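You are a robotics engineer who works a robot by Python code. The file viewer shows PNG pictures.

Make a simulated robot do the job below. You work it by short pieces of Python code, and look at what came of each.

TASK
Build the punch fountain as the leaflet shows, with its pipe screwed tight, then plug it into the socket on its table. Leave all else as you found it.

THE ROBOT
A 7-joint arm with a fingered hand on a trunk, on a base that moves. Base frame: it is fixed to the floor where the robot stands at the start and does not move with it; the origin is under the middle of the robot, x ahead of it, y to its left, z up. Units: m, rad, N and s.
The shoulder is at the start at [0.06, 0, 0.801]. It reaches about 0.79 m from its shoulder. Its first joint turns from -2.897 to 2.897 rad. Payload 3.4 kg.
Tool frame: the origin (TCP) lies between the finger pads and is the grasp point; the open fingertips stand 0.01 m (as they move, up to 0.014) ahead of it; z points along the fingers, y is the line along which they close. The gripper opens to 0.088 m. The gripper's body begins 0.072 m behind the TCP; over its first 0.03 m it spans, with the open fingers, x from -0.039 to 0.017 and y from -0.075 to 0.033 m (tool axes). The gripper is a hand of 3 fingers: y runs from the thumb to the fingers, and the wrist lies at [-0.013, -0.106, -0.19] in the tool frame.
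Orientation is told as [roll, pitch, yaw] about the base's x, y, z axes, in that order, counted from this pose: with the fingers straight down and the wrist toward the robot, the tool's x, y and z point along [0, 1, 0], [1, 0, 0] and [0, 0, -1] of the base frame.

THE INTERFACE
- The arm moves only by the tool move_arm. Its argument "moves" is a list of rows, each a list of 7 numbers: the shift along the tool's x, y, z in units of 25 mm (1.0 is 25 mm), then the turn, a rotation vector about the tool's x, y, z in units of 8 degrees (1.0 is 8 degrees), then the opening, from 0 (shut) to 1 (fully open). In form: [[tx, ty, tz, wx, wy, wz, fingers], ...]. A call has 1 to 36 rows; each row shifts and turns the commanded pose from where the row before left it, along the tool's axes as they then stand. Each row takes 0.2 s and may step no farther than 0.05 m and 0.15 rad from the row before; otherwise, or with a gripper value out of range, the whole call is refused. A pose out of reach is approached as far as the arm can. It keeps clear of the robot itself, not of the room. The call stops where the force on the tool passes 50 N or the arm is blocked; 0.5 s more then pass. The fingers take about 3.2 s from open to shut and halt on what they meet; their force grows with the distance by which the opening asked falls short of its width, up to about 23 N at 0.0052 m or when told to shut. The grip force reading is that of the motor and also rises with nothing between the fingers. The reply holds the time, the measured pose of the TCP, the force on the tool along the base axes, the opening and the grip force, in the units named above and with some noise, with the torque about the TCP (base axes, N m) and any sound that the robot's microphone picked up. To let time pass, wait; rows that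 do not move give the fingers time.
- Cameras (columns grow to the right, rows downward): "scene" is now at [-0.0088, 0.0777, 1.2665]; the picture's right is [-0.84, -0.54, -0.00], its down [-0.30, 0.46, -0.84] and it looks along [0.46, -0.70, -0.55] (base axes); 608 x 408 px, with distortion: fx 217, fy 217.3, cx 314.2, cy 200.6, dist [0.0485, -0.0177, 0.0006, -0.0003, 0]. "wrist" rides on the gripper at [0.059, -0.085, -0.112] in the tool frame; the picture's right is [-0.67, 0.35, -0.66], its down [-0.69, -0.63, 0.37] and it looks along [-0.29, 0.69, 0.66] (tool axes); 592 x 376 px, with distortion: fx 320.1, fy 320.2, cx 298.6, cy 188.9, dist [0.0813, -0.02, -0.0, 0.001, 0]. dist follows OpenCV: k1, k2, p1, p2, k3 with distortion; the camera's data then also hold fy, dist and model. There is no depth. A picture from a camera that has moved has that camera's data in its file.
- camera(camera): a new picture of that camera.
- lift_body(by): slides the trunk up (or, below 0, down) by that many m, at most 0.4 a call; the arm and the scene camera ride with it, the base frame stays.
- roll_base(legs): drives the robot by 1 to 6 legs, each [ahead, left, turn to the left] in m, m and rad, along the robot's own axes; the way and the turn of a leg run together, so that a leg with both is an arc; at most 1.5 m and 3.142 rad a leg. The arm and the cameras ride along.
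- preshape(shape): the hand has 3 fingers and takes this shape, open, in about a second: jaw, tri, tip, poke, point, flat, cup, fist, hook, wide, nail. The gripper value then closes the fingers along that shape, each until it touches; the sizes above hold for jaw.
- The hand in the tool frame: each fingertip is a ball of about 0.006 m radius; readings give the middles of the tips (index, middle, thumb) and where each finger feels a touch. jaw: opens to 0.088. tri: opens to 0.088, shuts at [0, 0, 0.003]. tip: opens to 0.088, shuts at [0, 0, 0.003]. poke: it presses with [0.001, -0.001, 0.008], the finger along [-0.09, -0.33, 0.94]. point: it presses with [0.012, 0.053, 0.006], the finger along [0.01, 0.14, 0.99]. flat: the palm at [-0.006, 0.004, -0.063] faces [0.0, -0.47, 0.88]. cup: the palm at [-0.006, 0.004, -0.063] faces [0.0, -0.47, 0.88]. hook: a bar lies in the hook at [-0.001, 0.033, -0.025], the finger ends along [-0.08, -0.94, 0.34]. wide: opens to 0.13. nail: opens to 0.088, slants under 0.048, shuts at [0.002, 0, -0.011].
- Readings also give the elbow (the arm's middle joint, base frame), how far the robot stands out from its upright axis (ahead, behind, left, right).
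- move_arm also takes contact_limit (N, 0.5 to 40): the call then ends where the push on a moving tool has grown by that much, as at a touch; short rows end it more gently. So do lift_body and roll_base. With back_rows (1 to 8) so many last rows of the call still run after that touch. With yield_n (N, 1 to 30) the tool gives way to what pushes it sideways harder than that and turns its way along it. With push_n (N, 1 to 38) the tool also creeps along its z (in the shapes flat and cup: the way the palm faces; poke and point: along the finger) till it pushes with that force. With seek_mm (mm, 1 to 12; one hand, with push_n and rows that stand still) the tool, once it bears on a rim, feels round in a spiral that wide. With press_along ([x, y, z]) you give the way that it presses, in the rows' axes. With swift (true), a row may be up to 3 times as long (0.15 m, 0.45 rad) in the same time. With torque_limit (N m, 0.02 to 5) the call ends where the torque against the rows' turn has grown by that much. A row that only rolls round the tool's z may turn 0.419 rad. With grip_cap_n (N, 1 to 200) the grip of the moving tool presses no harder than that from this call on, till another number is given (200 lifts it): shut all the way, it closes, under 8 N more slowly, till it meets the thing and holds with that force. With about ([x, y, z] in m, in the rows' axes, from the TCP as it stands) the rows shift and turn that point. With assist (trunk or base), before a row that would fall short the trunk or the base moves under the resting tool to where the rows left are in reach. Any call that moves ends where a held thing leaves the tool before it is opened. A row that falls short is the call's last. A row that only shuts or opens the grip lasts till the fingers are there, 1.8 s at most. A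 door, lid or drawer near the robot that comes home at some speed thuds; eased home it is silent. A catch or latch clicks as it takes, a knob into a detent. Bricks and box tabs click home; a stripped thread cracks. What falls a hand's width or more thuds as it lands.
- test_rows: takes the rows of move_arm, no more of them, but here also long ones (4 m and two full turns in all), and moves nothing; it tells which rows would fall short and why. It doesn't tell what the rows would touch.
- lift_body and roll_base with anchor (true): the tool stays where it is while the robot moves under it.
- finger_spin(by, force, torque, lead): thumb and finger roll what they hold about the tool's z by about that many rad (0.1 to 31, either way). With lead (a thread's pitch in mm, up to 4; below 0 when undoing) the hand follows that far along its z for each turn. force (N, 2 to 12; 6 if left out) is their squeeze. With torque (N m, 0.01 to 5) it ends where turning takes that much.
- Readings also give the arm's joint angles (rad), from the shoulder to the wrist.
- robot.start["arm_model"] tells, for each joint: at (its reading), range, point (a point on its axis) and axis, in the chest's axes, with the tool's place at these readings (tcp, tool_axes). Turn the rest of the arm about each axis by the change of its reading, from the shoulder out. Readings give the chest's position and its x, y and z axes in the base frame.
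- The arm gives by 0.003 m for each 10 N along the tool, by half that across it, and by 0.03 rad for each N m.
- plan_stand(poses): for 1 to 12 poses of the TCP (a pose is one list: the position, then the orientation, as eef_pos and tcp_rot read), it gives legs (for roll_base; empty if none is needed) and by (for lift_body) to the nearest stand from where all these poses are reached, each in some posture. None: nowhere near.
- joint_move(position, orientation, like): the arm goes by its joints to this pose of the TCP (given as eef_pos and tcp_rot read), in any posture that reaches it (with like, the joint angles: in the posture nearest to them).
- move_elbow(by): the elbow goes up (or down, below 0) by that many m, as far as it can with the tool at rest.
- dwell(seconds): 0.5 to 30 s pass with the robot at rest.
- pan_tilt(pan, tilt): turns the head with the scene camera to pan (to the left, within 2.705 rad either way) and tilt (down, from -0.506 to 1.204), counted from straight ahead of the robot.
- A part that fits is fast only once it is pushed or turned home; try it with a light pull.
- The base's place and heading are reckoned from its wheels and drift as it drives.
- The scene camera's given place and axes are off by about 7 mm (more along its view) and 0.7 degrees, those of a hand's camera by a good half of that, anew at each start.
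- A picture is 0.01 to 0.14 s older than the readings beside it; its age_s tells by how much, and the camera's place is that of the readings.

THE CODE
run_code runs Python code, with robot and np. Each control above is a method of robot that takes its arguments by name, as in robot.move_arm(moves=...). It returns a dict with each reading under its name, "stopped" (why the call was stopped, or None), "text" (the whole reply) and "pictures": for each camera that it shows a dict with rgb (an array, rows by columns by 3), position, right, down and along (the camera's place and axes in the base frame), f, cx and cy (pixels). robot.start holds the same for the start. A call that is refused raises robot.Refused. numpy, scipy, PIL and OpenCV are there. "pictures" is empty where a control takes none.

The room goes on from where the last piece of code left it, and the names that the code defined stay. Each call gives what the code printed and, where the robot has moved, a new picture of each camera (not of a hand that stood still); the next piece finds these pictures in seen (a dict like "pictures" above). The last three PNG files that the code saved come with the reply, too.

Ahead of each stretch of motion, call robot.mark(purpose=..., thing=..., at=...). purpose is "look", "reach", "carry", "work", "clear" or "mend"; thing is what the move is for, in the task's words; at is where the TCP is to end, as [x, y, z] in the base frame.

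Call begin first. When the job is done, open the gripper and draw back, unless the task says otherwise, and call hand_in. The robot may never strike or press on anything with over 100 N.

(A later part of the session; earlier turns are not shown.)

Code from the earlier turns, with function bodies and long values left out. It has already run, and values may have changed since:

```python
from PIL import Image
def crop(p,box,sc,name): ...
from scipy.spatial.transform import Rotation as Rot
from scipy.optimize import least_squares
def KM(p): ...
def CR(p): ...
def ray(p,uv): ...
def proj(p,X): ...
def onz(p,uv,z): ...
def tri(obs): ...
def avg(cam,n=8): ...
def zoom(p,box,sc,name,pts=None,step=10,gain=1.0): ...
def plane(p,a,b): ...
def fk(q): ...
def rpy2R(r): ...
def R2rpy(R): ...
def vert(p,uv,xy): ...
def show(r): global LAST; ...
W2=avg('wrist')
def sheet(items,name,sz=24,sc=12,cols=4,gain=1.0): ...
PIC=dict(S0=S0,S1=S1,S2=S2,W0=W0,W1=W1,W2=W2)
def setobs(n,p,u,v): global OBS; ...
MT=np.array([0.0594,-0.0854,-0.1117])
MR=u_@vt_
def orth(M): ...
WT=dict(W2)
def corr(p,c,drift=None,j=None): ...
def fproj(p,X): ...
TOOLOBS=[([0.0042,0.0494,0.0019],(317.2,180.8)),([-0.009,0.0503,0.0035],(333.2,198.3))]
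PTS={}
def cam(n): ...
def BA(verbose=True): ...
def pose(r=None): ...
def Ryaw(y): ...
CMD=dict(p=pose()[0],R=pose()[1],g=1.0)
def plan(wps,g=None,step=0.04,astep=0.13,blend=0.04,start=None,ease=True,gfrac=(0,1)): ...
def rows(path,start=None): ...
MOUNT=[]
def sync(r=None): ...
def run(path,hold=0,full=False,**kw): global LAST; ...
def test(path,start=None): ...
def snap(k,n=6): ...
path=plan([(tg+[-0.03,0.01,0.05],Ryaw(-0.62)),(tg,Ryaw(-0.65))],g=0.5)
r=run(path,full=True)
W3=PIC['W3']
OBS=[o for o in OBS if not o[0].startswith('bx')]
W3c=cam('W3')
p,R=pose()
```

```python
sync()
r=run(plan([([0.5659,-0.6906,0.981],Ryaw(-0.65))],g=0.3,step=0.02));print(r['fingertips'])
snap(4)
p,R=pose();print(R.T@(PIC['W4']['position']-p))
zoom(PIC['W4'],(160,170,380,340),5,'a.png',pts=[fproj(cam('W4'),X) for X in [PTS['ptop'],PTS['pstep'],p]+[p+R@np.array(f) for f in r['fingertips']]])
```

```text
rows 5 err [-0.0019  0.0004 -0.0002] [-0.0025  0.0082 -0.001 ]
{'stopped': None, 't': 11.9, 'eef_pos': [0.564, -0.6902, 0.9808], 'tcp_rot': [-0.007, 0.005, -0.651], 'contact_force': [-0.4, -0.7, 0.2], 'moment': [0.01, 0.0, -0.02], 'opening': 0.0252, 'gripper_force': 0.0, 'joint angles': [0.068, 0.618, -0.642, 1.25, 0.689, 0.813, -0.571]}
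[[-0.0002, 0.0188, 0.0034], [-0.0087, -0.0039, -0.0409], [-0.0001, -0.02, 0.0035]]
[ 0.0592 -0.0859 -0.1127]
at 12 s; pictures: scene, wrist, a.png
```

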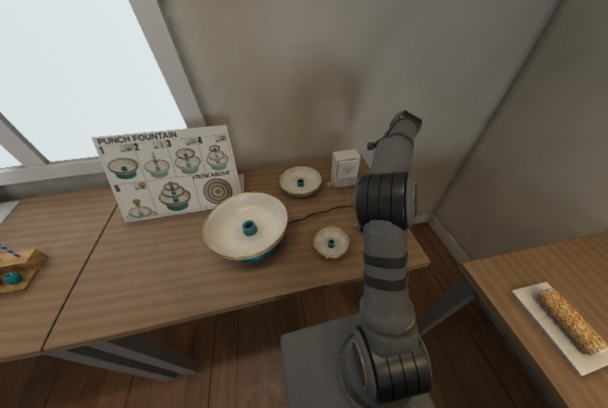

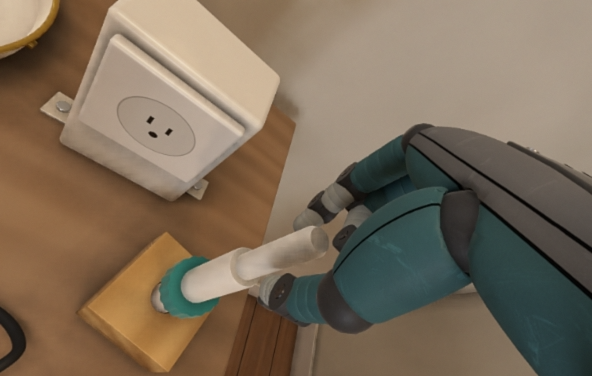

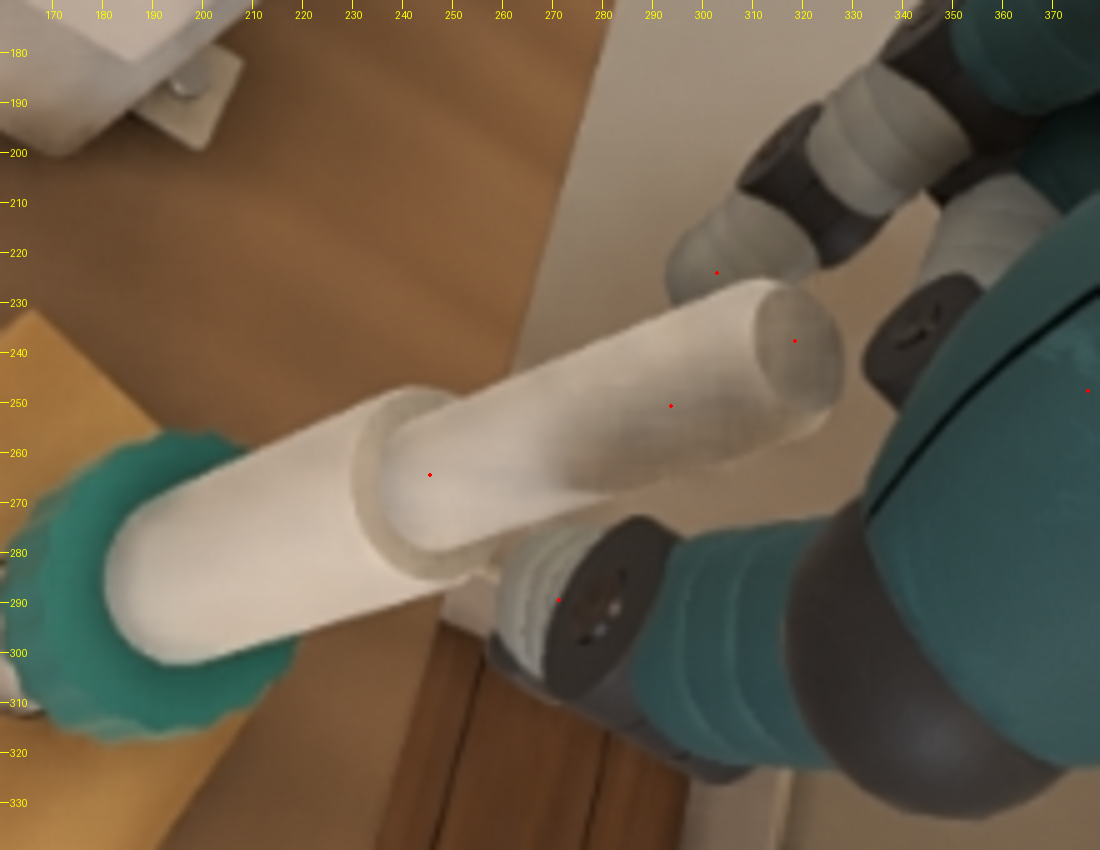

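```python
def darkc(p,uv,rad=6):
    g=np.asarray(p['rgb'],float).mean(2);u,v=uv
    for _ in range(4):
        yy,xx=np.mgrid[:g.shape[0],:g.shape[1]];d=np.hypot(xx-u,yy-v);m=d<rad
        bg=np.median(g[(d>=rad-1)&(d<rad+1)]);w=np.clip(bg-g[m]-0.15*(bg-g[m].min()),0,None)
        u,v=(w*xx[m]).sum()/w.sum(),(w*yy[m]).sum()/w.sum()
    return float(u),float(v)
for k,rad in(('W4',7),('W3',6),('W2',3.5)):
    for n in('gnd','sL','sR'):
        uv=darkc(PIC[k],fproj(cam(k),PTS[n]),rad);print(k,n,uv,fproj(cam(k),PTS[n]));setobs(n,k,*uv)
for o in [('ptop','W4',319.2,239.5),('pstep','W4',245.3,266.2),('plBR','W4',186.7,182.3)]: setobs(*o)
BA()
p,R=pose();print(R.T@(PTS['ptop']-p),R.T@(PTS['pstep']-p))
def campose(P):
    R=orth(CR(P))@MR.T;return P['position']-R@MT,R
MT=np.array([0.0594,-0.0854,-0.112]);WT['position']=MT
print(campose(PIC['W4'])[0],R2rpy(campose(PIC['W4'])[1]))
```

```text
W4 gnd (152.46905765365045, 134.15705484238936) [152.5167 133.2561]
W4 sL (149.84564939783687, 119.50873083625538) [149.9416 118.5844]
W4 sR (168.2985176199071, 131.51743251373398) [168.4544 130.5656]
W3 gnd (130.58619909863413, 171.81043647605318) [130.2694 171.4955]
W3 sL (127.21924554388005, 160.6201587844657) [127.0582 160.327 ]
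W3 sR (143.93262851405112, 169.88173805795725) [143.7923 169.7467]
W2 gnd (220.89342889504326, 70.52545185195416) [220.8135  70.6308]
W2 sL (221.64282301517096, 63.35291947150067) [221.5871  63.2591]
W2 sR (226.96118567152655, 69.37703968330598) [227.0622  69.2667]
bb [ 0.7907 -0.5039  0.8283] [0.0053 0.0037 0.0045]
ctop [ 0.4432 -0.6412  0.8382] [0.0012 0.0013 0.0018]
gnd [ 0.6653 -0.6568  0.8887] [0.0012 0.0013 0.0021]
hub [ 0.6558 -0.2157  0.8819] [0.0019 0.0012 0.0017]
leafC [ 0.8995 -0.1936  0.8564] [0.0036 0.0013 0.0029]
leafTR [ 0.9726 -0.3169  1.0627] [0.0045 0.0016 0.0022]
plBR [ 0.6487 -0.6935  0.859 ] [0.0015 0.0014 0.0023]
pstep [ 0.5655 -0.6905  0.9409] [0.0009 0.0013 0.0015]
ptop [ 0.5657 -0.6911  0.9967] [0.0009 0.0013 0.0014]
sL [ 0.6679 -0.651   0.9007] [0.0013 0.0013 0.0021]
sR [ 0.6624 -0.6625  0.9013] [0.0013 0.0014 0.0021]
sb [ 0.4763 -0.4196  0.8255] [0.0017 0.0015 0.0021]
screw [ 0.7278 -0.6152  0.7993] [0.0016 0.0013 0.0024]
tab1 [ 0.7198 -0.6016  0.7974] [0.0015 0.0013 0.0024]
tab2 [ 0.7408 -0.611   0.7992] [0.0017 0.0013 0.0025]
tcorner [ 0.8109 -0.8907  0.7975] [0.0025 0.0027 0.0031]
{'S': array([-0.0113,  0.0005,  0.0019, -0.0007, -0.002 ,  0.0002]), 'W': array([-0.001 ,  0.0021, -0.002 , -0.0023, -0.0008,  0.0047]), 'D': array([-0.0001, -0.002 ,  0.0009])} [0.0022 0.0026 0.0014 0.0024 0.0018 0.0015 0.0014 0.0011 0.0016 0.0004 0.0004 0.0017 0.0017 0.0023 0.0029]
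rms 0.5883919221146198 [] tool/known [ 1.8 -0.1 -1.5 -2.  -0.3  1.  -1.3  0.3  0.5 -0.4]
[ 0.0002  0.0018 -0.0159] [0.001  0.0015 0.0399]
[ 0.5633 -0.6899  0.9813] [-0.0065  0.0071 -0.6521]
at 12 s; pictures: none, as the robot has not moved
```

```python
q=CMD['p']+CMD['R']@np.array([0.0004,0.0024,0])
r=run([(q,CMD['R'],0.2),(q,CMD['R'],0.0)],hold=1,full=True)
snap(5)
zoom(PIC['W5'],(120,170,380,340),4.5,'a.png')
```

```text
rows 3 err [-0.0012 -0.0016 -0.0012] [-0.0025  0.0082 -0.001 ]
t: 13.2
eef_pos: [0.5669, -0.6933, 0.9798]
tcp_rot: [-0.007, 0.005, -0.651]
contact_force: [0.3, -0.3, -0.6]
mean force: [0.14, -0.12, -0.19]
moment: [-0.02, 0.01, 0.02]
opening: 0.0125
gripper_force: 23.0
shape: tip
fingertips: [[0.0012, 0.0099, 0.0011], [-0.0069, -0.0023, -0.0443], [0.0003, -0.0096, 0.0026]]
touch: [[0.0003, 0.0083, 0.0021], -, [0.0004, -0.0065, 0.002]]
joint angles: [0.07, 0.628, -0.641, 1.236, 0.689, 0.819, -0.564]
elbow: [0.3161, -0.3722, 1.1931]
joints allow a turn about the tool's z of: [1.396, -0.873]
trunk travel left (down, up): [-0.474, 0.116]
robot x, y, heading: [0.1083, -0.2555, -0.379]
stands out: [0.623, 0.272, 0.281, 0.282]
chest position: [0.1089, -0.2549, 1.0015]
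chest axes: [[0.9293, -0.3692, 0.0], [0.3692, 0.9293, -0.0002], [0.0001, 0.0002, 1.0]]
head pan, tilt: [-0.25, 0.799]
at 13 s; pictures: scene, wrist, a.png
```

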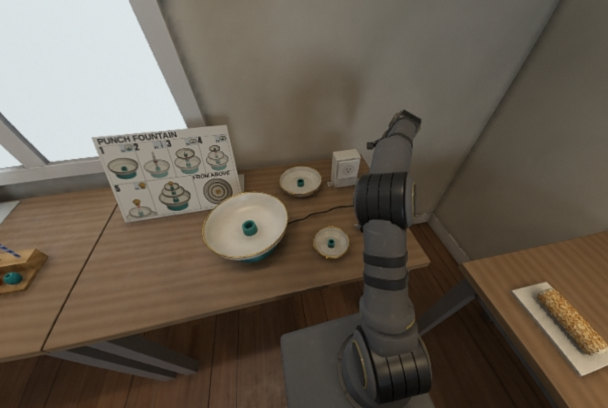

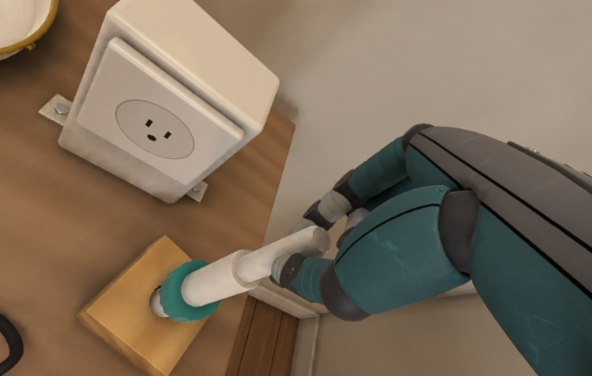

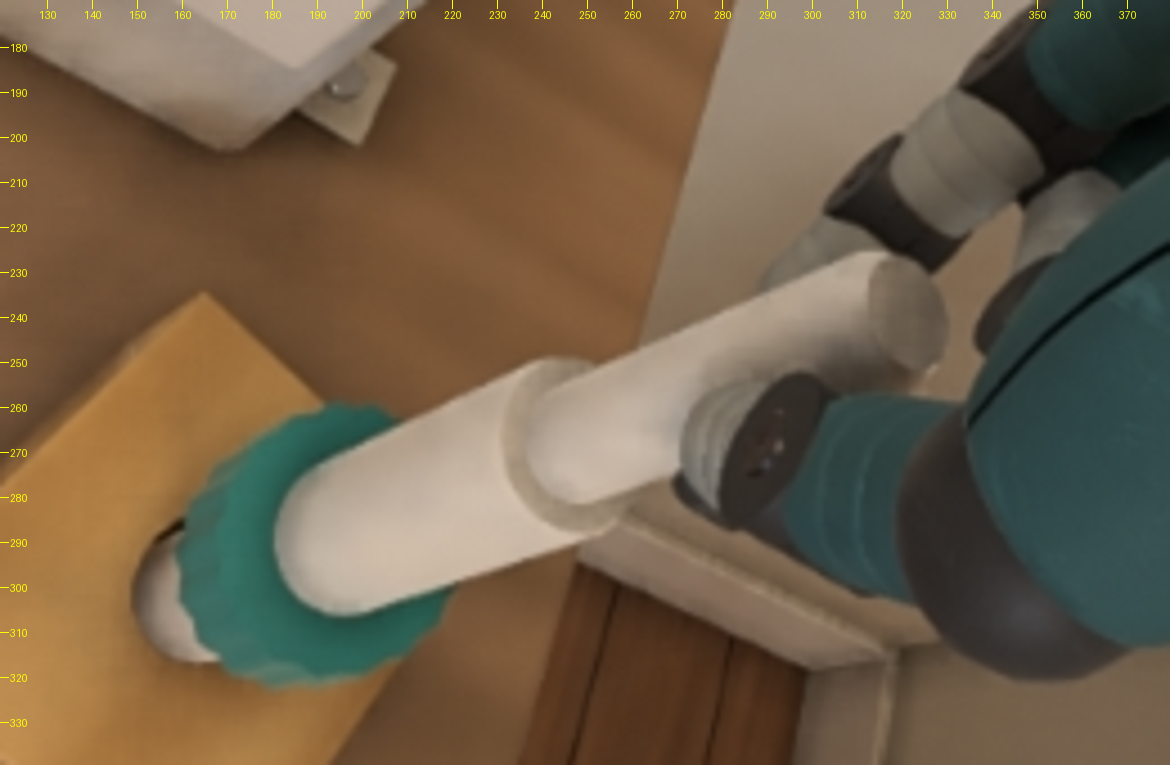

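```python
CMD['p']=CMD['p']-np.array([0.0023,-0.0002,-0.0009]);CMD['R']=Rot.from_rotvec([-0.0012,0.0034,0.001]).as_matrix()@CMD['R']
def mpose():
    return campose(robot.camera(camera='wrist')['pictures']['wrist'])
p,R=mpose();print(CMD['p'],R2rpy(CMD['R']),p,R2rpy(R))
H=PTS['hub'];c=CMD['p'].copy()
path1=plan([(c+[0,0,0.05],CMD['R'])],step=0.016,ease=False)
path2=plan([(c+[0,0.01,0.16],Ryaw(-0.6)),(np.r_[H[:2],1.145],Ryaw(0.42)),(np.r_[H[:2],1.095],Ryaw(0.45))],start=path1[-1][:2],blend=0.06)
test(path1+path2)
robot.mark(purpose='carry',thing='pipe',at=[float(H[0]),float(H[1]),1.05])
r=run(path1+path2,full=True)
snap(6)
p,R=mpose();print(p,R2rpy(R))
zoom(PIC['W6'],(0,0,592,376),2,'a.png',step=40,pts=[fproj(cam('W6'),PTS[n]) for n in ('hub','leafC','leafTR')])
```

```text
[ 0.5658 -0.6915  0.9819] [-0.003  0.002 -0.649] [ 0.5657 -0.6929  0.9806] [-0.0056  0.0089 -0.652 ]
every row is in reach
fingertips at the last pose, as now bent (base frame): [[0.665, -0.212, 1.093], [0.656, -0.224, 1.139], [0.647, -0.221, 1.093]]
rows 21 err [-0.0003 -0.0001  0.0003] [ 0.0004 -0.0009  0.002 ]
t: 18.9
eef_pos: [0.6555, -0.2158, 1.0953]
tcp_rot: [0.0, -0.001, 0.452]
contact_force: [0.3, -0.3, -0.7]
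moment: [0.0, -0.01, 0.01]
opening: 0.0119
gripper_force: 23.2
shape: tip
fingertips: [[0.0012, 0.0099, 0.0011], [-0.0072, -0.0023, -0.049], [0.0003, -0.0096, 0.0026]]
touch: [[-0.0004, 0.0079, 0.0025], -, [0.0005, -0.0063, 0.0025]]
joint angles: [-0.634, 0.234, -0.307, 1.33, 0.41, 1.03, -0.586]
elbow: [0.2582, -0.2646, 1.2467]
joints allow a turn about the tool's z of: [1.92, -1.047]
trunk travel left (down, up): [-0.474, 0.116]
robot x, y, heading: [0.1083, -0.2555, -0.379]
stands out: [0.532, 0.272, 0.281, 0.264]
chest position: [0.108, -0.2548, 1.0006]
chest axes: [[0.9293, -0.3692, 0.0003], [0.3692, 0.9293, -0.0008], [0.0, 0.0009, 1.0]]
head pan, tilt: [-0.25, 0.799]
[ 0.6553 -0.218   1.0944] [-0.      0.0004  0.4501]
at 19 s; pictures: scene, wrist, a.png
```

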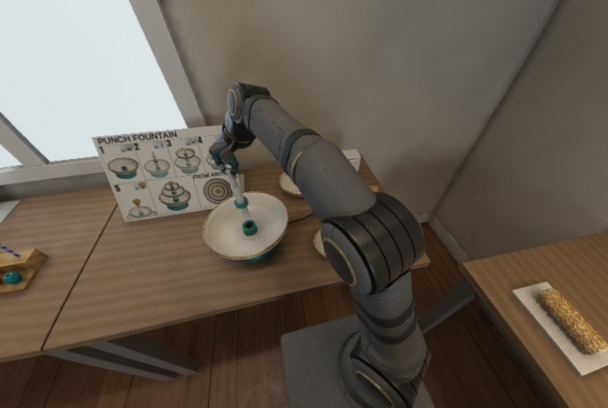

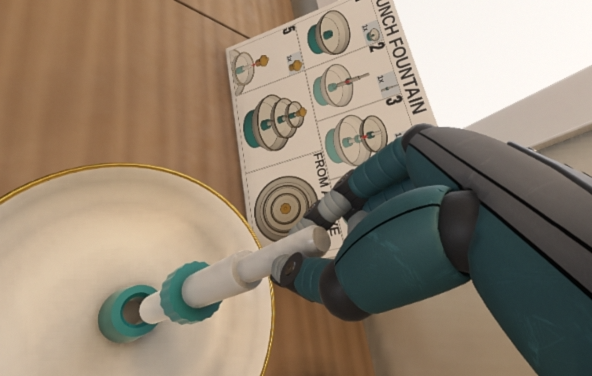

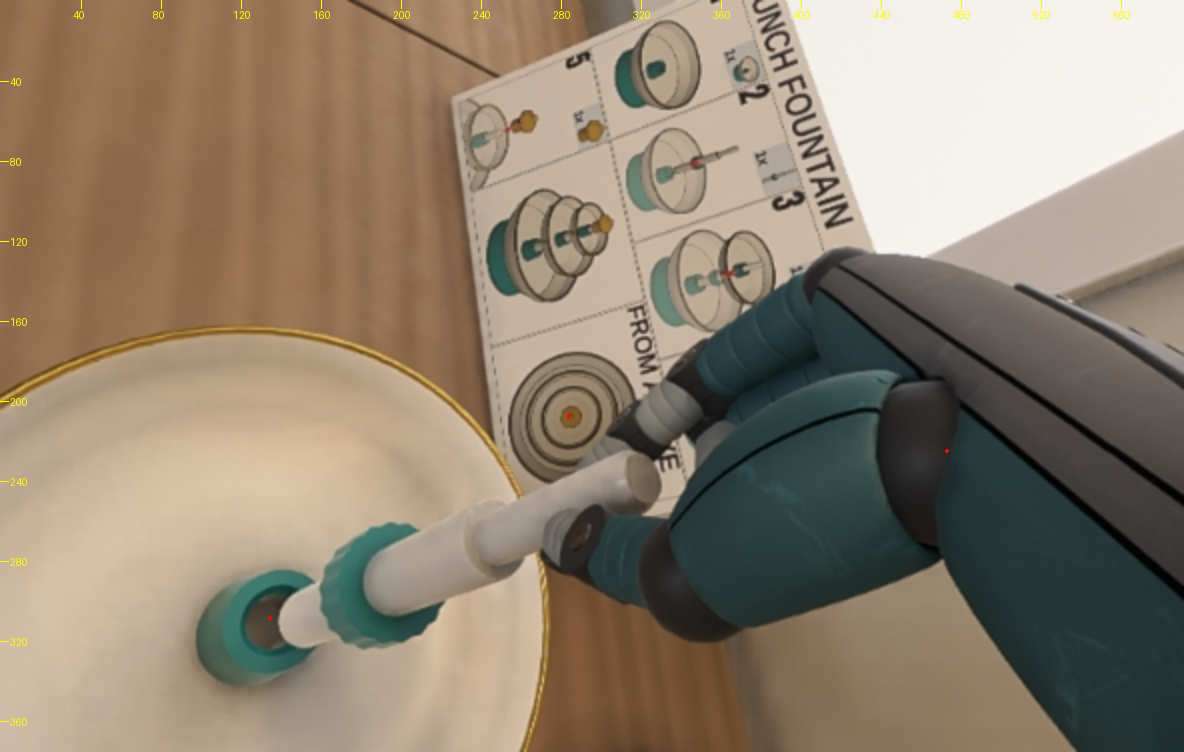

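```python
W6=PIC['W6']
zoom(W6,(90,250,230,350),8,'a.png')
zoom(PIC['S6'],(205,155,285,245),11,'b.png',gain=1.3)
im=Image.fromarray(np.clip(W6['rgb']*1.2,0,255).astype(np.uint8)).crop((215,0,435,240)).resize((1100,1200),Image.BICUBIC).rotate(78,expand=False,resample=Image.BICUBIC);im.save('c.png')
```

```text
at 19 s; pictures: a.png, b.png, c.png
```

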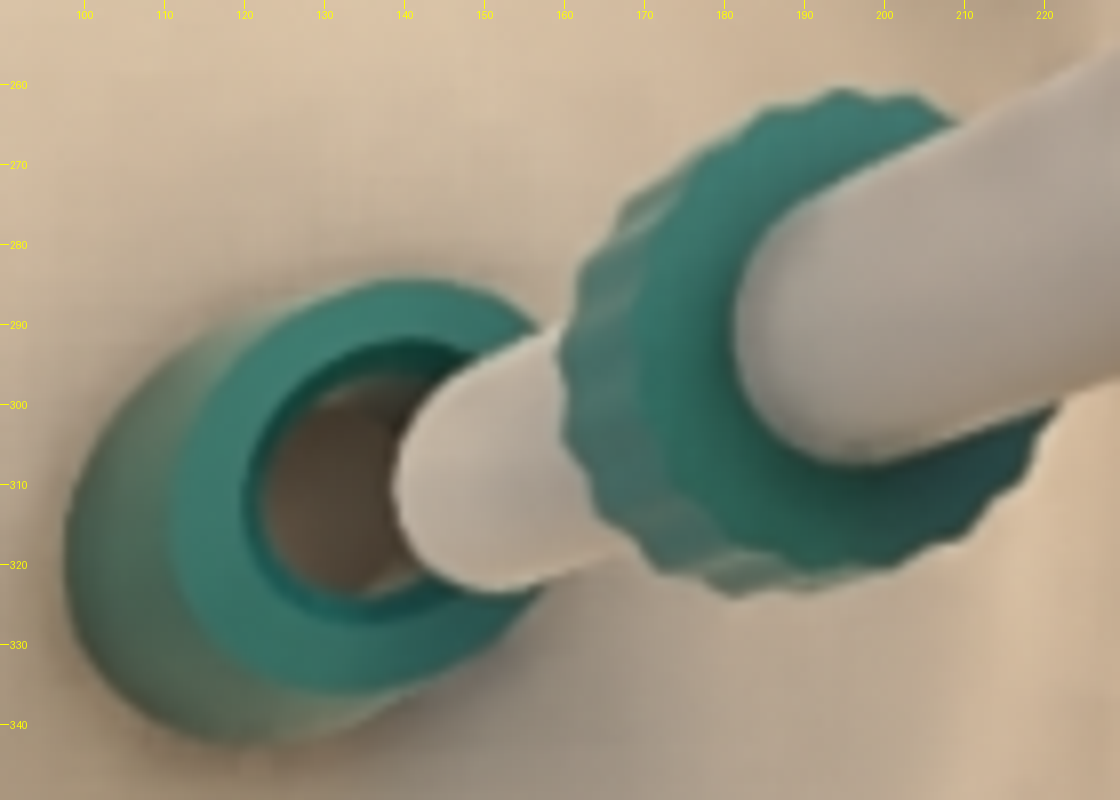

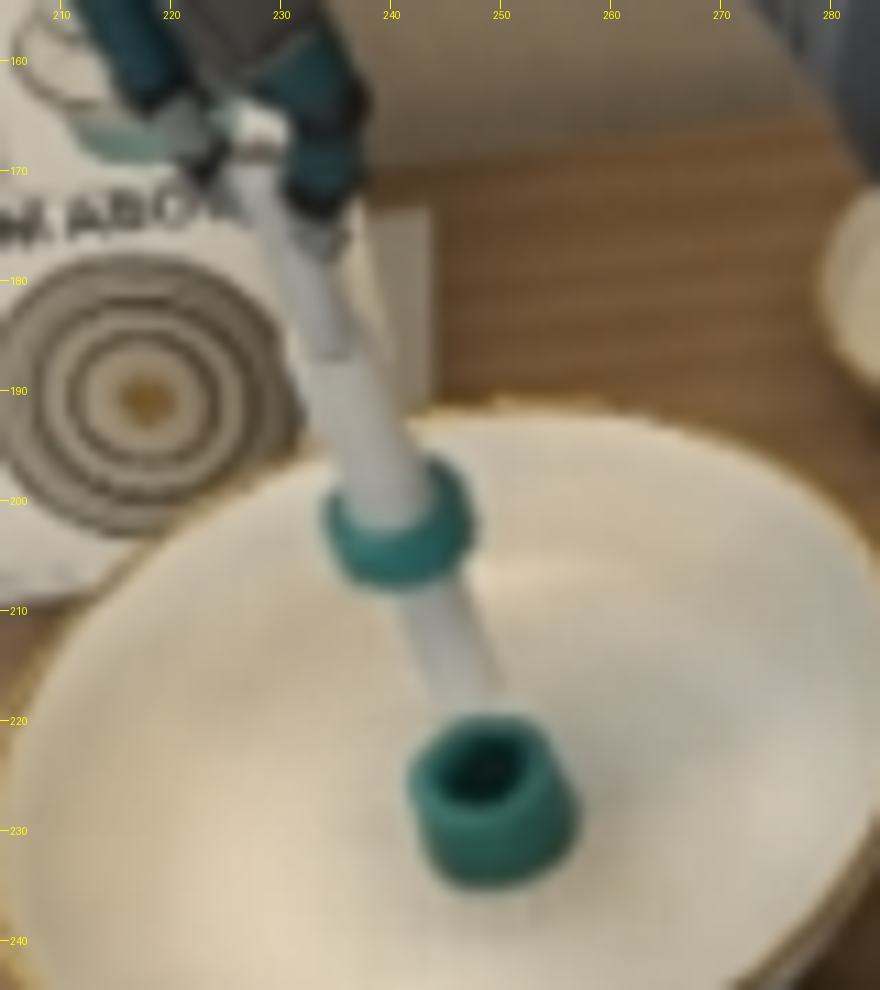

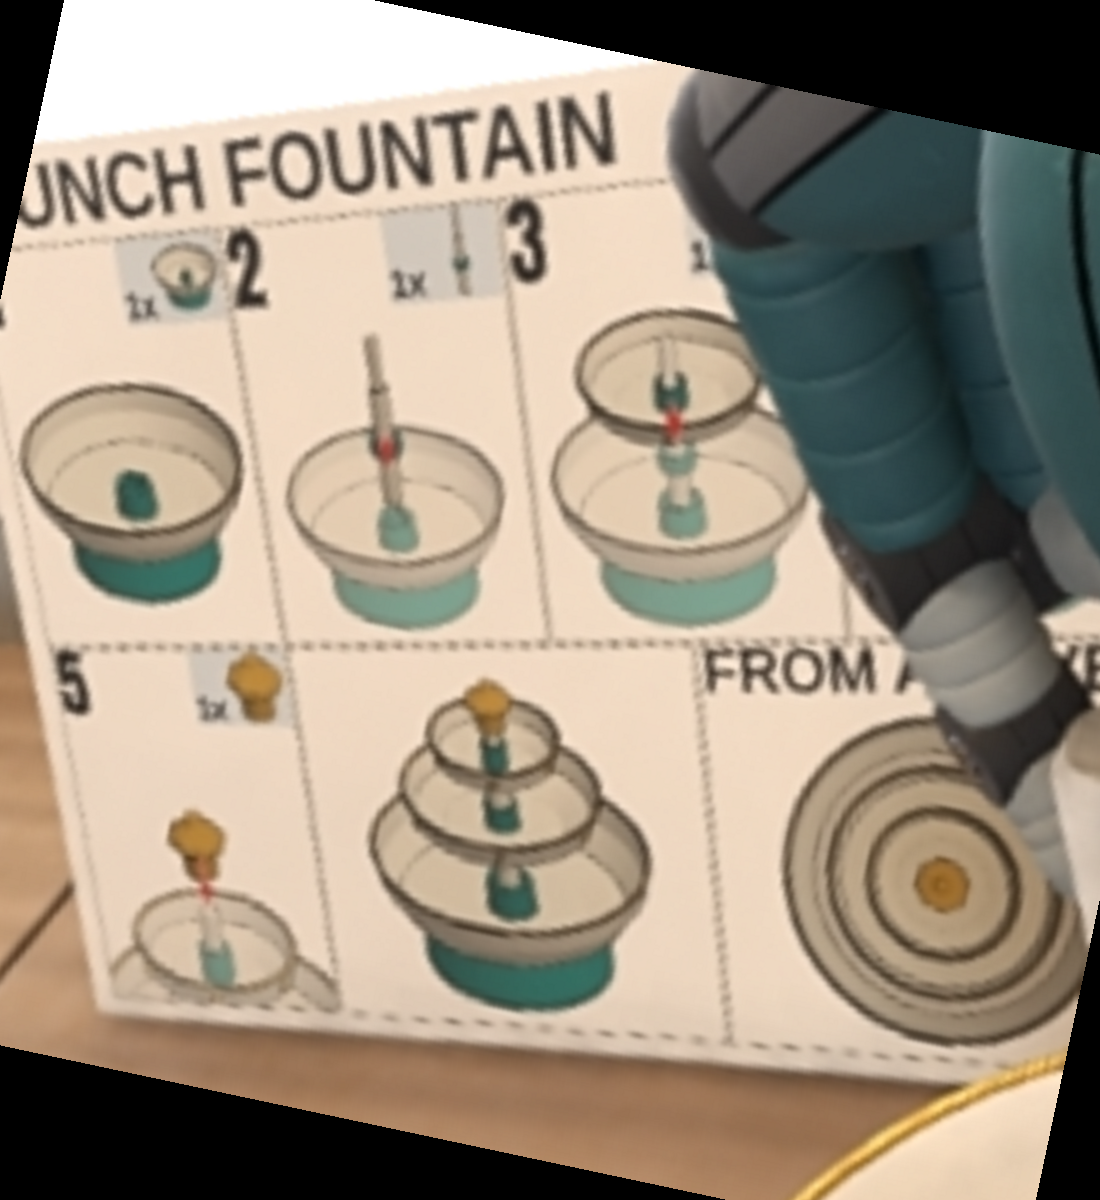

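```python
from scipy.ndimage import map_coordinates,gaussian_filter
def circ(c,r,nrm=(0,0,1),ang=None):
    ang=np.linspace(0,2*np.pi,90,endpoint=False) if ang is None else ang
    n=np.array(nrm,float);n/=np.linalg.norm(n);a=np.cross([0,1,0],n) if abs(n[1])<0.9 else np.cross([1,0,0],n);a/=np.linalg.norm(a);b=np.cross(n,a)
    return np.array(c)+r*(np.cos(ang)[:,None]*a+np.sin(ang)[:,None]*b)
def edges(P,uv,w=3,keep=None,thr=4,closed=True):
    img=np.asarray(P['rgb'],float)
    t=np.roll(uv,-1,0)-np.roll(uv,1,0) if closed else np.gradient(uv,axis=0)
    t/=np.linalg.norm(t,axis=1)[:,None];n=np.c_[t[:,1],-t[:,0]];out=[]
    ss=np.arange(-w,w+.01,0.1)
    for q,m in zip(uv,n):
        if not(w<q[0]<img.shape[1]-w-1 and w<q[1]<img.shape[0]-w-1) or (keep and not keep(*q)):continue
        f=lambda o:np.array([map_coordinates(img[...,k],[q[1]+(ss+o)*m[1],q[0]+(ss+o)*m[0]],order=1) for k in range(3)])
        g=np.linalg.norm(f(.7)-f(-.7),axis=0);g=gaussian_filter(g,4);i=g.argmax()
        if g[i]>thr and 2<i<len(ss)-3: out.append(q+ss[i]*m)
    return np.array(out)
def cres(P,E,c,r,nrm=(0,0,1)):
    C=fproj(P,circ(c,r,nrm,np.linspace(0,2*np.pi,360,endpoint=False)))
    i=np.linalg.norm(E[:,None]-C[None],axis=2).argmin(1);t=np.roll(C,-1,0)[i]-np.roll(C,1,0)[i];t/=np.linalg.norm(t,axis=1)[:,None]
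    d=E-C[i];return d[:,0]*t[:,1]-d[:,1]*t[:,0]
def fitc(P,c,r,keep=None,nrm=(0,0,1),w=3,fixr=False,thr=4):
    x=np.r_[c[:2],r];z=c[2]
    for it in range(3):
        E=edges(P,fproj(P,circ(np.r_[x[:2],z],x[2],nrm)),w if it==0 else 1.8,keep,thr)
        so=least_squares(lambda x:np.r_[cres(P,E,np.r_[x[:2],z],x[2],nrm),(x[2]-r)*(1e6 if fixr else 0)],x,loss='soft_l1',f_scale=0.3,x_scale=1e-3);x=so.x
    c=np.r_[x[:2],z];print('circle',c,'r %.4f'%x[2],'uv',fproj(P,c),'n',len(E),'med %.2f'%np.median(np.abs(so.fun)))
    return c,x[2],E
C6=cam('W6')
h0=onz(C6,(137.5,309.5),0.882)
notpipe=lambda u,v: not(u>144 and 291<v<326)
c1,r1,E1=fitc(C6,h0,0.0143,notpipe);c2,r2,E2=fitc(C6,h0,0.021,notpipe)
c3,r3,E3=fitc(C6,onz(C6,(154,308),0.917),0.011,lambda u,v:u<151)
c4,r4,E4=fitc(C6,onz(C6,(198,290),0.996),0.011,lambda u,v:u<194)
c5,r5,E5=fitc(C6,onz(C6,(321,239),1.111),0.006,None)
zoom(W6,(90,220,340,350),5,'a.png',pts=np.vstack([E1,E2,E3,E4,E5]))
S6c=cam('S6');print(vert(S6c,(246.6,217.5),c3),fproj(S6c,[c3,c4,c5,c1]))
```

```text
circle [ 0.6581 -0.2181  0.882 ] r 0.0144 uv [138.5303 309.3401] n 54 med 0.09
circle [ 0.6581 -0.2181  0.882 ] r 0.0210 uv [138.4693 309.3811] n 67 med 0.09
circle [ 0.6571 -0.2213  0.917 ] r 0.0113 uv [154.1201 307.972 ] n 39 med 0.05
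circle [ 0.6565 -0.2193  0.996 ] r 0.0109 uv [197.8041 289.4746] n 38 med 0.01
circle [ 0.6576 -0.2167  1.111 ] r 0.0055 uv [321.3959 238.2634] n 81 med 0.11
[ 0.6574 -0.2196  0.9149] [[247.0053 216.8863]
 [240.222  199.8203]
 [227.4069 167.7918]
 [248.3596 223.9991]]
at 19 s; pictures: a.png
```

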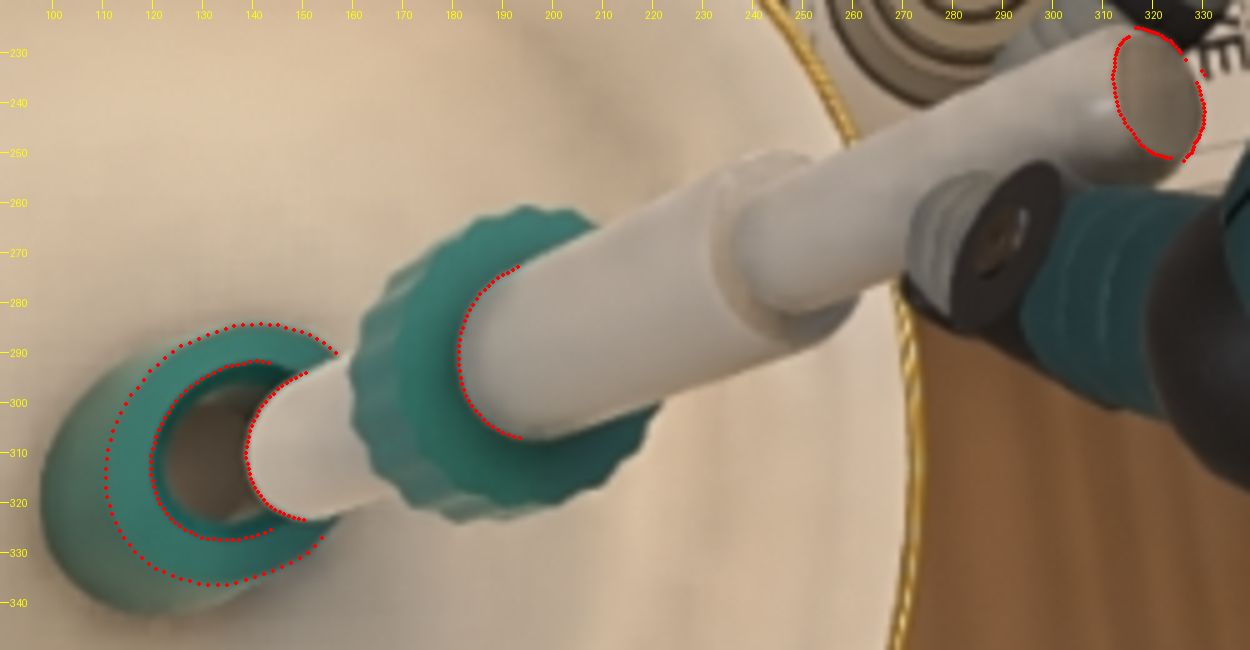

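```python
Rn=Rot.from_rotvec([0.0226,-0.0096,0]).as_matrix()@CMD['R']
q=CMD['p']+[0.0006,-0.001,-0.03]
path=plan([(q,Rn)],step=0.006,ease=False)
path+=plan([(q+[0,0,-0.042],Rn)],step=0.003,ease=False,start=(q,Rn))
r=run(path,contact_limit=3,full=True)
snap(7)
zoom(PIC['W7'],(90,200,350,360),4.5,'a.png')
zoom(PIC['S7'],(205,155,285,245),9,'b.png',gain=1.3)
```

```text
rows 20 err [ 0.0004 -0.0005  0.0137] [-0.0049 -0.0018 -0.0009]
t: 23.1
eef_pos: [0.6568, -0.2172, 1.0367]
tcp_rot: [0.011, -0.018, 0.449]
contact_force: [-1.2, 0.2, 0.9]
moment: [-0.07, -0.02, -0.05]
opening: 0.0119
gripper_force: 23.2
shape: tip
fingertips: [[0.0012, 0.0099, 0.0011], [-0.0072, -0.0023, -0.049], [0.0004, -0.0094, 0.0006]]
touch: [[0.0011, 0.0079, 0.002], -, [0.0012, -0.0056, 0.0014]]
joint angles: [-0.609, 0.218, -0.278, 1.543, 0.482, 0.836, -0.693]
elbow: [0.2513, -0.2665, 1.2466]
joints allow a turn about the tool's z of: [2.094, -1.222]
trunk travel left (down, up): [-0.473, 0.117]
robot x, y, heading: [0.1083, -0.2555, -0.379]
stands out: [0.532, 0.272, 0.281, 0.264]
chest position: [0.1079, -0.2548, 1.0005]
chest axes: [[0.9293, -0.3692, 0.0004], [0.3692, 0.9293, -0.0008], [0.0, 0.0009, 1.0]]
head pan, tilt: [-0.25, 0.799]
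stopped in row 18: the force on the tool changed by as much as was asked; the commanded pose now lies on the row's line, as far along as the tool got
at 23 s; pictures: scene, wrist, a.png, b.png
```

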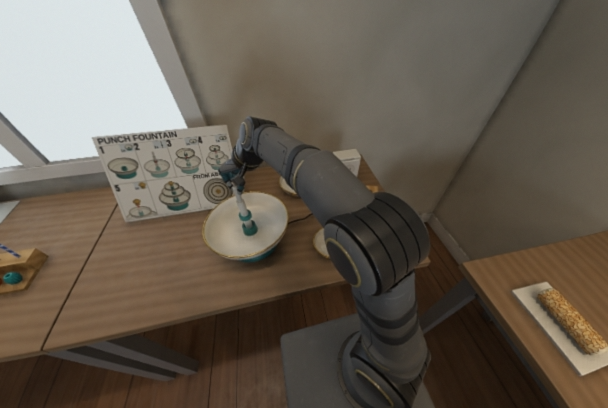

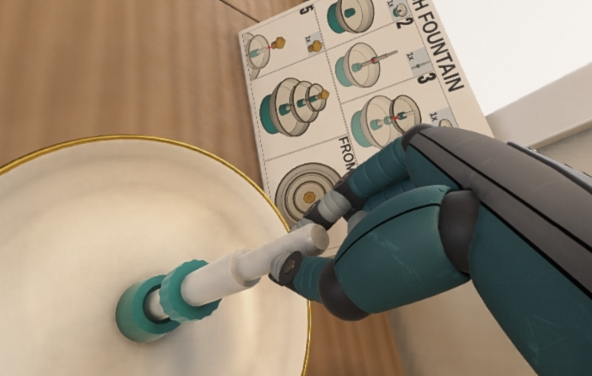

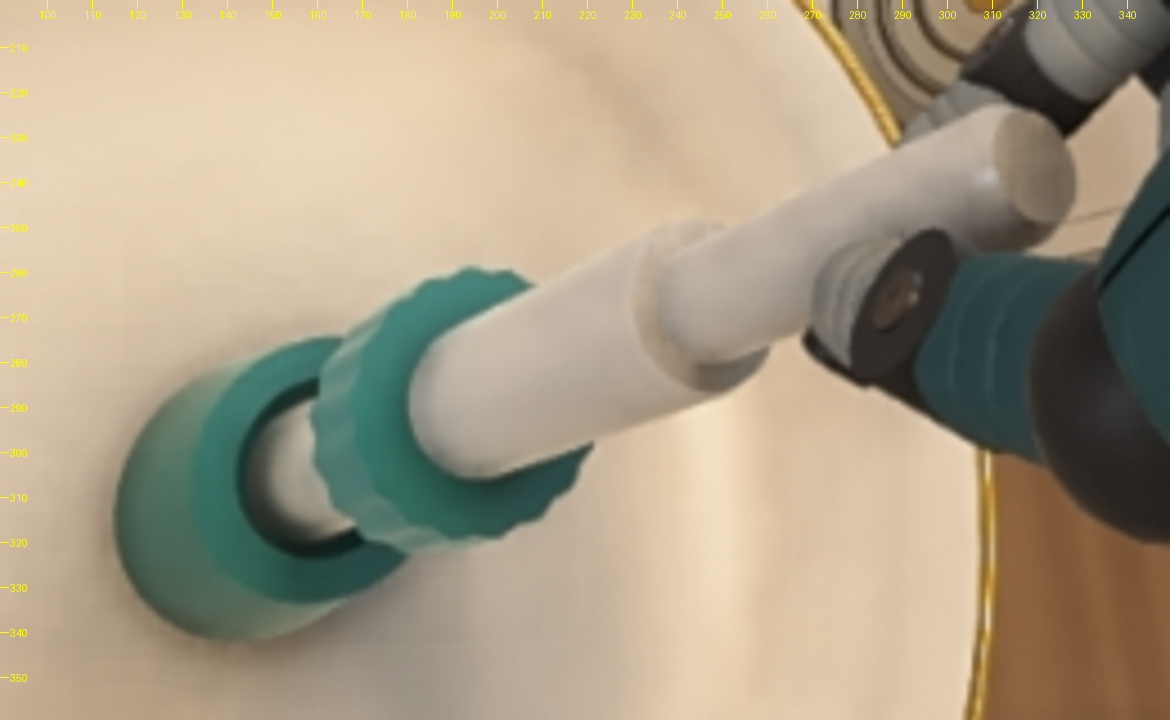

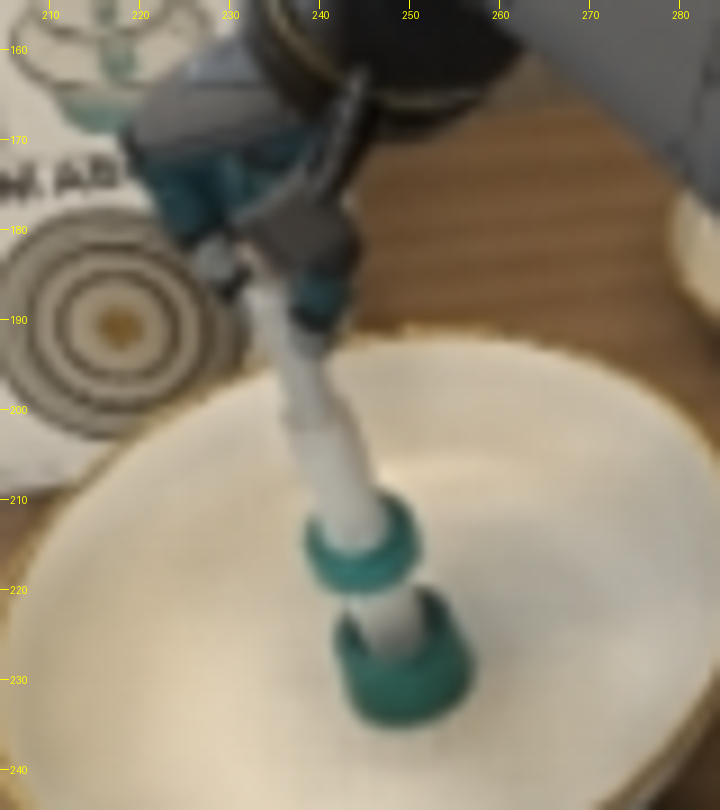

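```python
robot.mark(purpose='work',thing='pipe',at=[0.6568,-0.2172,1.031])
r=robot.finger_spin(by=6.3,force=8,lead=3);LAST=r;print(r['text'])
snap(8)
zoom(PIC['W8'],(90,200,350,360),4.5,'a.png')
zoom(PIC['S8'],(205,155,285,245),9,'b.png',gain=1.3)
```

```text
t: 66.7
eef_pos: [0.6568, -0.2168, 1.0313]
tcp_rot: [0.016, -0.016, 0.615]
contact_force: [-0.2, 0.6, -0.6]
mean force: [0.14, 0.58, -0.07]
moment: [-0.01, 0.01, 0.01]
opening: 0.0135
gripper_force: 0.2
shape: tip
fingertips: [[0.0011, 0.0136, 0.0038], [-0.0074, -0.005, -0.041], [0.0, -0.0151, 0.0025]]
joint angles: [-0.386, 0.265, -0.056, 1.487, 0.529, 0.915, -0.876]
elbow: [0.2635, -0.2771, 1.241]
trunk travel left (down, up): [-0.473, 0.117]
robot x, y, heading: [0.1083, -0.2555, -0.379]
stands out: [0.531, 0.272, 0.281, 0.264]
chest position: [0.108, -0.2548, 1.0006]
chest axes: [[0.9293, -0.3692, 0.0003], [0.3692, 0.9293, -0.0008], [0.0001, 0.0008, 1.0]]
head pan, tilt: [-0.25, 0.799]
fingers rolled: 6.301
strokes: 8
at 67 s; pictures: scene, wrist, a.png, b.png
```

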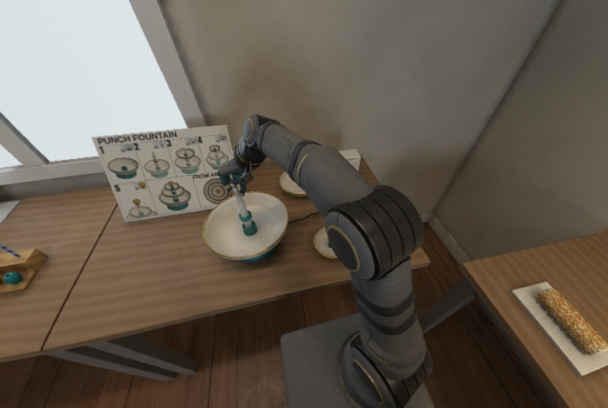

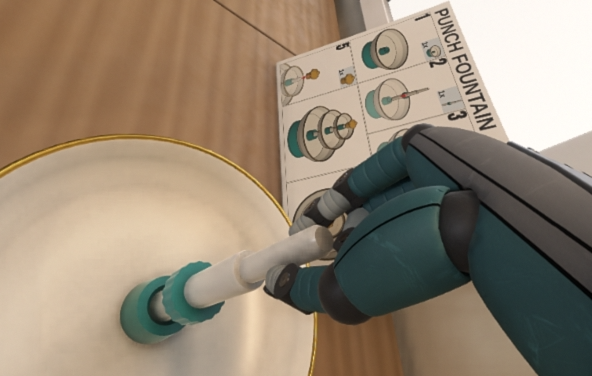

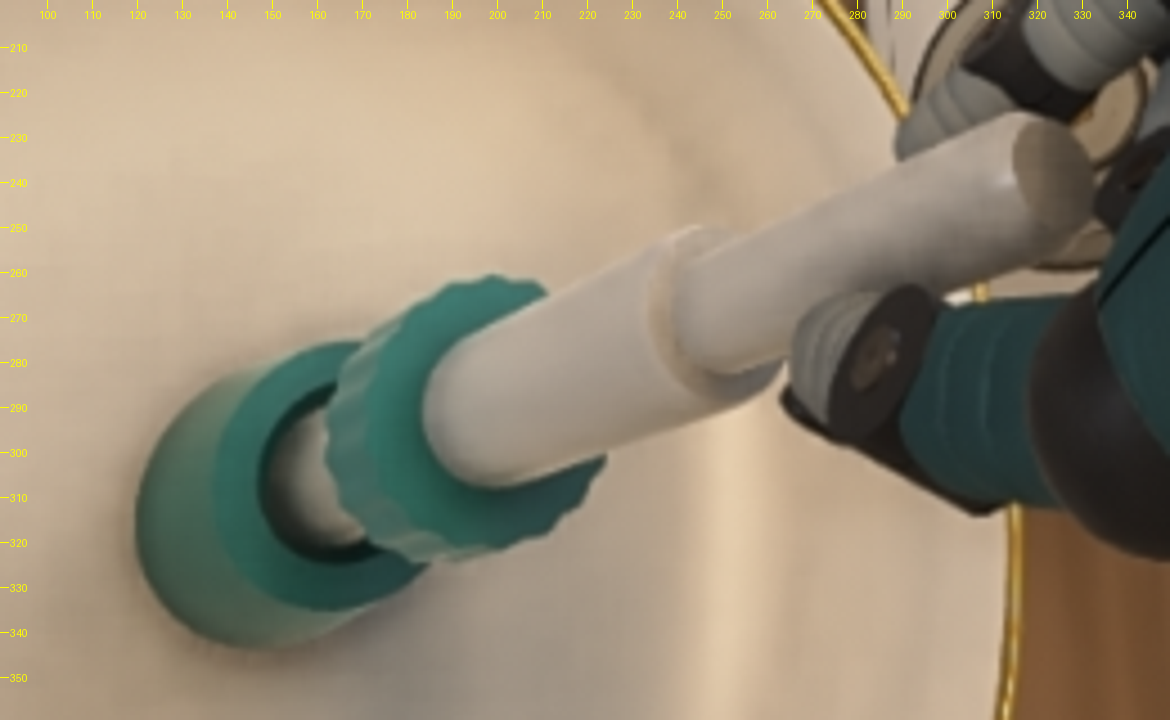

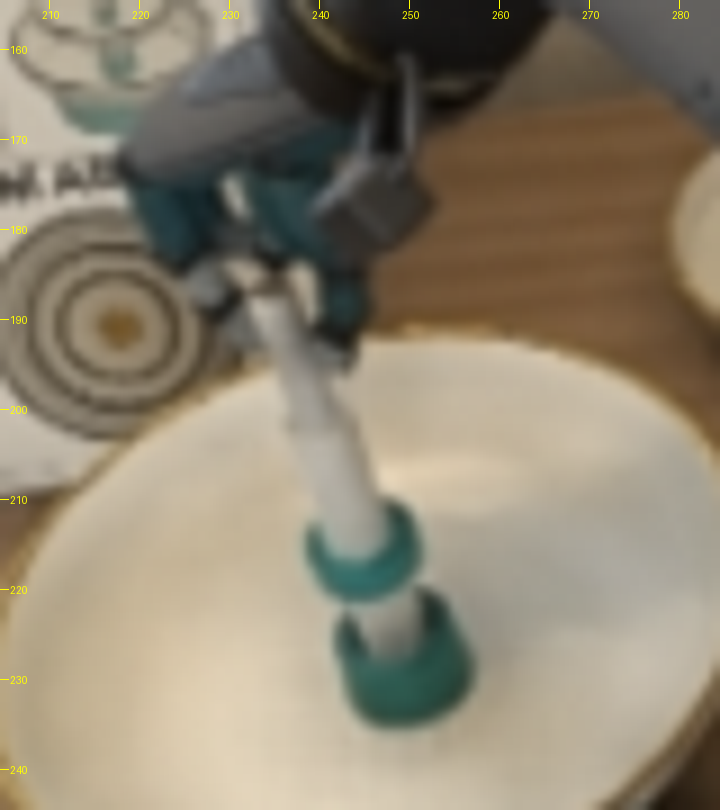

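```python
def pipeheight(k,huv,cuv,tuv,lim=158):
    C=cam(k)
    h,rr,Ea=fitc(C,onz(C,huv,0.882),0.021,lambda u,v:u<huv[0]-3,fixr=True)
    h2,rr,Eb=fitc(C,h,0.0144,lambda u,v:u<huv[0]-3,fixr=True)
    c,rr,Ec=fitc(C,onz(C,cuv,0.936),0.011,lambda u,v:u<cuv[0]-4,fixr=True)
    t,rr,Ed=fitc(C,onz(C,tuv,1.051),0.0055,None)
    h=(h+h2)/2
    print(k,'collar',vert(C,fproj(C,c),h)-h,'top',vert(C,fproj(C,t),h)-h)
    return np.vstack([Ea,Eb,Ec,Ed]),h
E,h7=pipeheight('W7',(164,303),(197,288),(319.5,236.5))
E,h8=pipeheight('W8',(168,304),(200.5,290),(323.5,238.5))
zoom(PIC['W8'],(90,200,350,360),4.5,'a.png',pts=E)
```

```text
circle [ 0.6588 -0.2172  0.882 ] r 0.0210 uv [162.426  302.6696] n 43 med 0.09
circle [ 0.6588 -0.2172  0.882 ] r 0.0144 uv [162.4667 302.6928] n 42 med 0.01
circle [ 0.6601 -0.2171  0.936 ] r 0.0110 uv [196.9165 287.9156] n 38 med 0.10
circle [ 0.6613 -0.2169  1.051 ] r 0.0057 uv [319.7983 236.3119] n 85 med 0.10
W7 collar [0.     0.0002 0.0565] top [0.0001 0.0006 0.1711]
circle [ 0.6592 -0.2165  0.882 ] r 0.0210 uv [167.2495 303.7867] n 43 med 0.09
circle [ 0.6592 -0.2165  0.882 ] r 0.0144 uv [167.2871 303.8036] n 41 med 0.05
circle [ 0.6592 -0.2163  0.936 ] r 0.0110 uv [200.4604 289.7676] n 38 med 0.10
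circle [ 0.6584 -0.2159  1.051 ] r 0.0055 uv [324.165  238.1799] n 81 med 0.11
W8 collar [-0.      0.0002  0.054 ] top [-0.      0.0006  0.1683]
at 67 s; pictures: a.png
```

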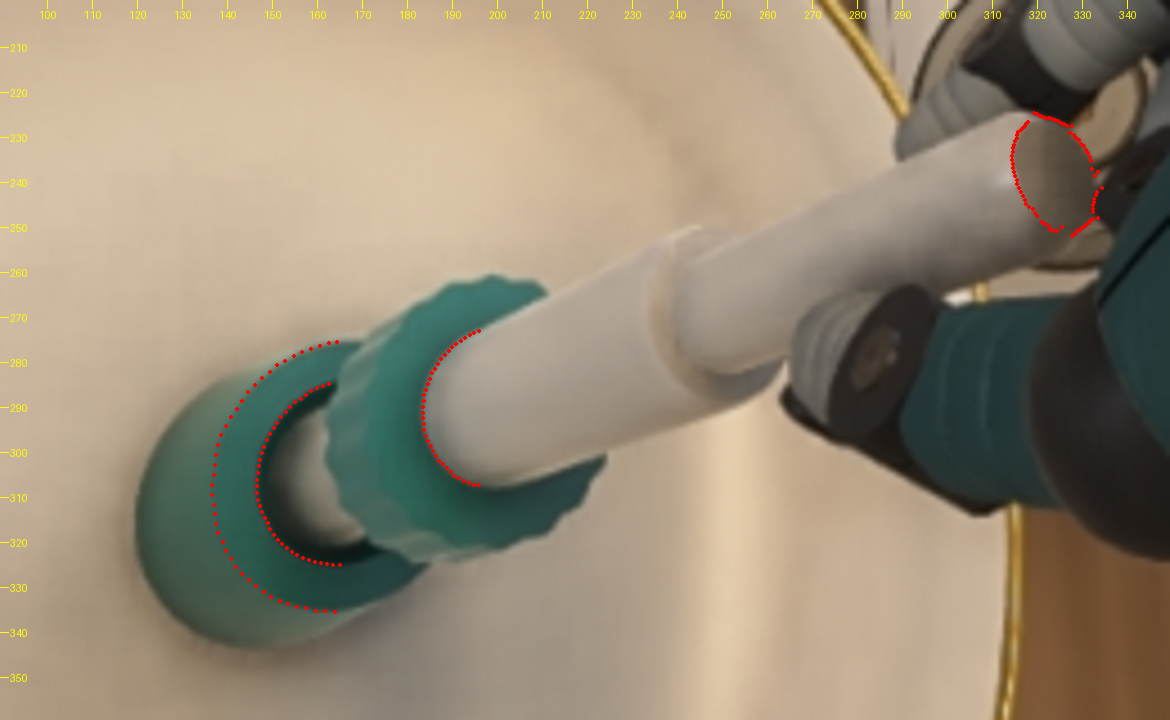

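```python
robot.mark(purpose='work',thing='pipe',at=[0.6568,-0.2172,1.027])
r=robot.finger_spin(by=9.5,force=10,lead=2.7,torque=0.15);LAST=r;print(r['text'])
snap(9)
E,h9=pipeheight('W9',fproj(cam('W9'),h8),(200.5,290),(324,238.5))
zoom(PIC['W9'],(90,200,350,360),4.5,'a.png',pts=E)
```

```text
t: 130.2
eef_pos: [0.6539, -0.2169, 1.0234]
tcp_rot: [0.006, 0.033, -1.311]
contact_force: [-3.0, 0.0, 3.2]
mean force: [-1.89, -0.34, 1.98]
moment: [-0.03, -0.06, 0.0]
opening: 0.0191
gripper_force: 0.1
shape: tip
fingertips: [[-0.0004, 0.0146, 0.0034], [-0.0069, -0.005, -0.0432], [-0.001, -0.0149, 0.0023]]
touch: [-, [-0.0027, -0.0001, -0.0254], -]
joint angles: [-0.867, 0.552, -0.264, 1.107, -0.475, 1.503, 1.611]
elbow: [0.3158, -0.2071, 1.2068]
trunk travel left (down, up): [-0.473, 0.117]
robot x, y, heading: [0.1083, -0.2555, -0.379]
stands out: [0.528, 0.272, 0.369, 0.264]
chest position: [0.1075, -0.2545, 1.0007]
chest axes: [[0.9293, -0.3692, 0.0009], [0.3692, 0.9293, -0.0009], [-0.0005, 0.0011, 1.0]]
head pan, tilt: [-0.25, 0.799]
fingers rolled: 6.423
strokes: 9
circle [ 0.6597 -0.2167  0.882 ] r 0.0210 uv [170.9543 285.6295] n 20 med 0.64
circle [ 0.6609 -0.217   0.882 ] r 0.0144 uv [170.3902 284.0241] n 25 med 0.25
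circle [ 0.6521 -0.208   0.936 ] r 0.0110 uv [199.7574 291.7602] n 18 med 0.43
circle [ 0.6574 -0.208   1.051 ] r 0.0058 uv [324.8754 239.1632] n 49 med 0.43
W9 collar [-0.0101  0.0046  0.044 ] top [-0.0056  0.0022  0.1624]
at 130 s; pictures: scene, wrist, a.png
```

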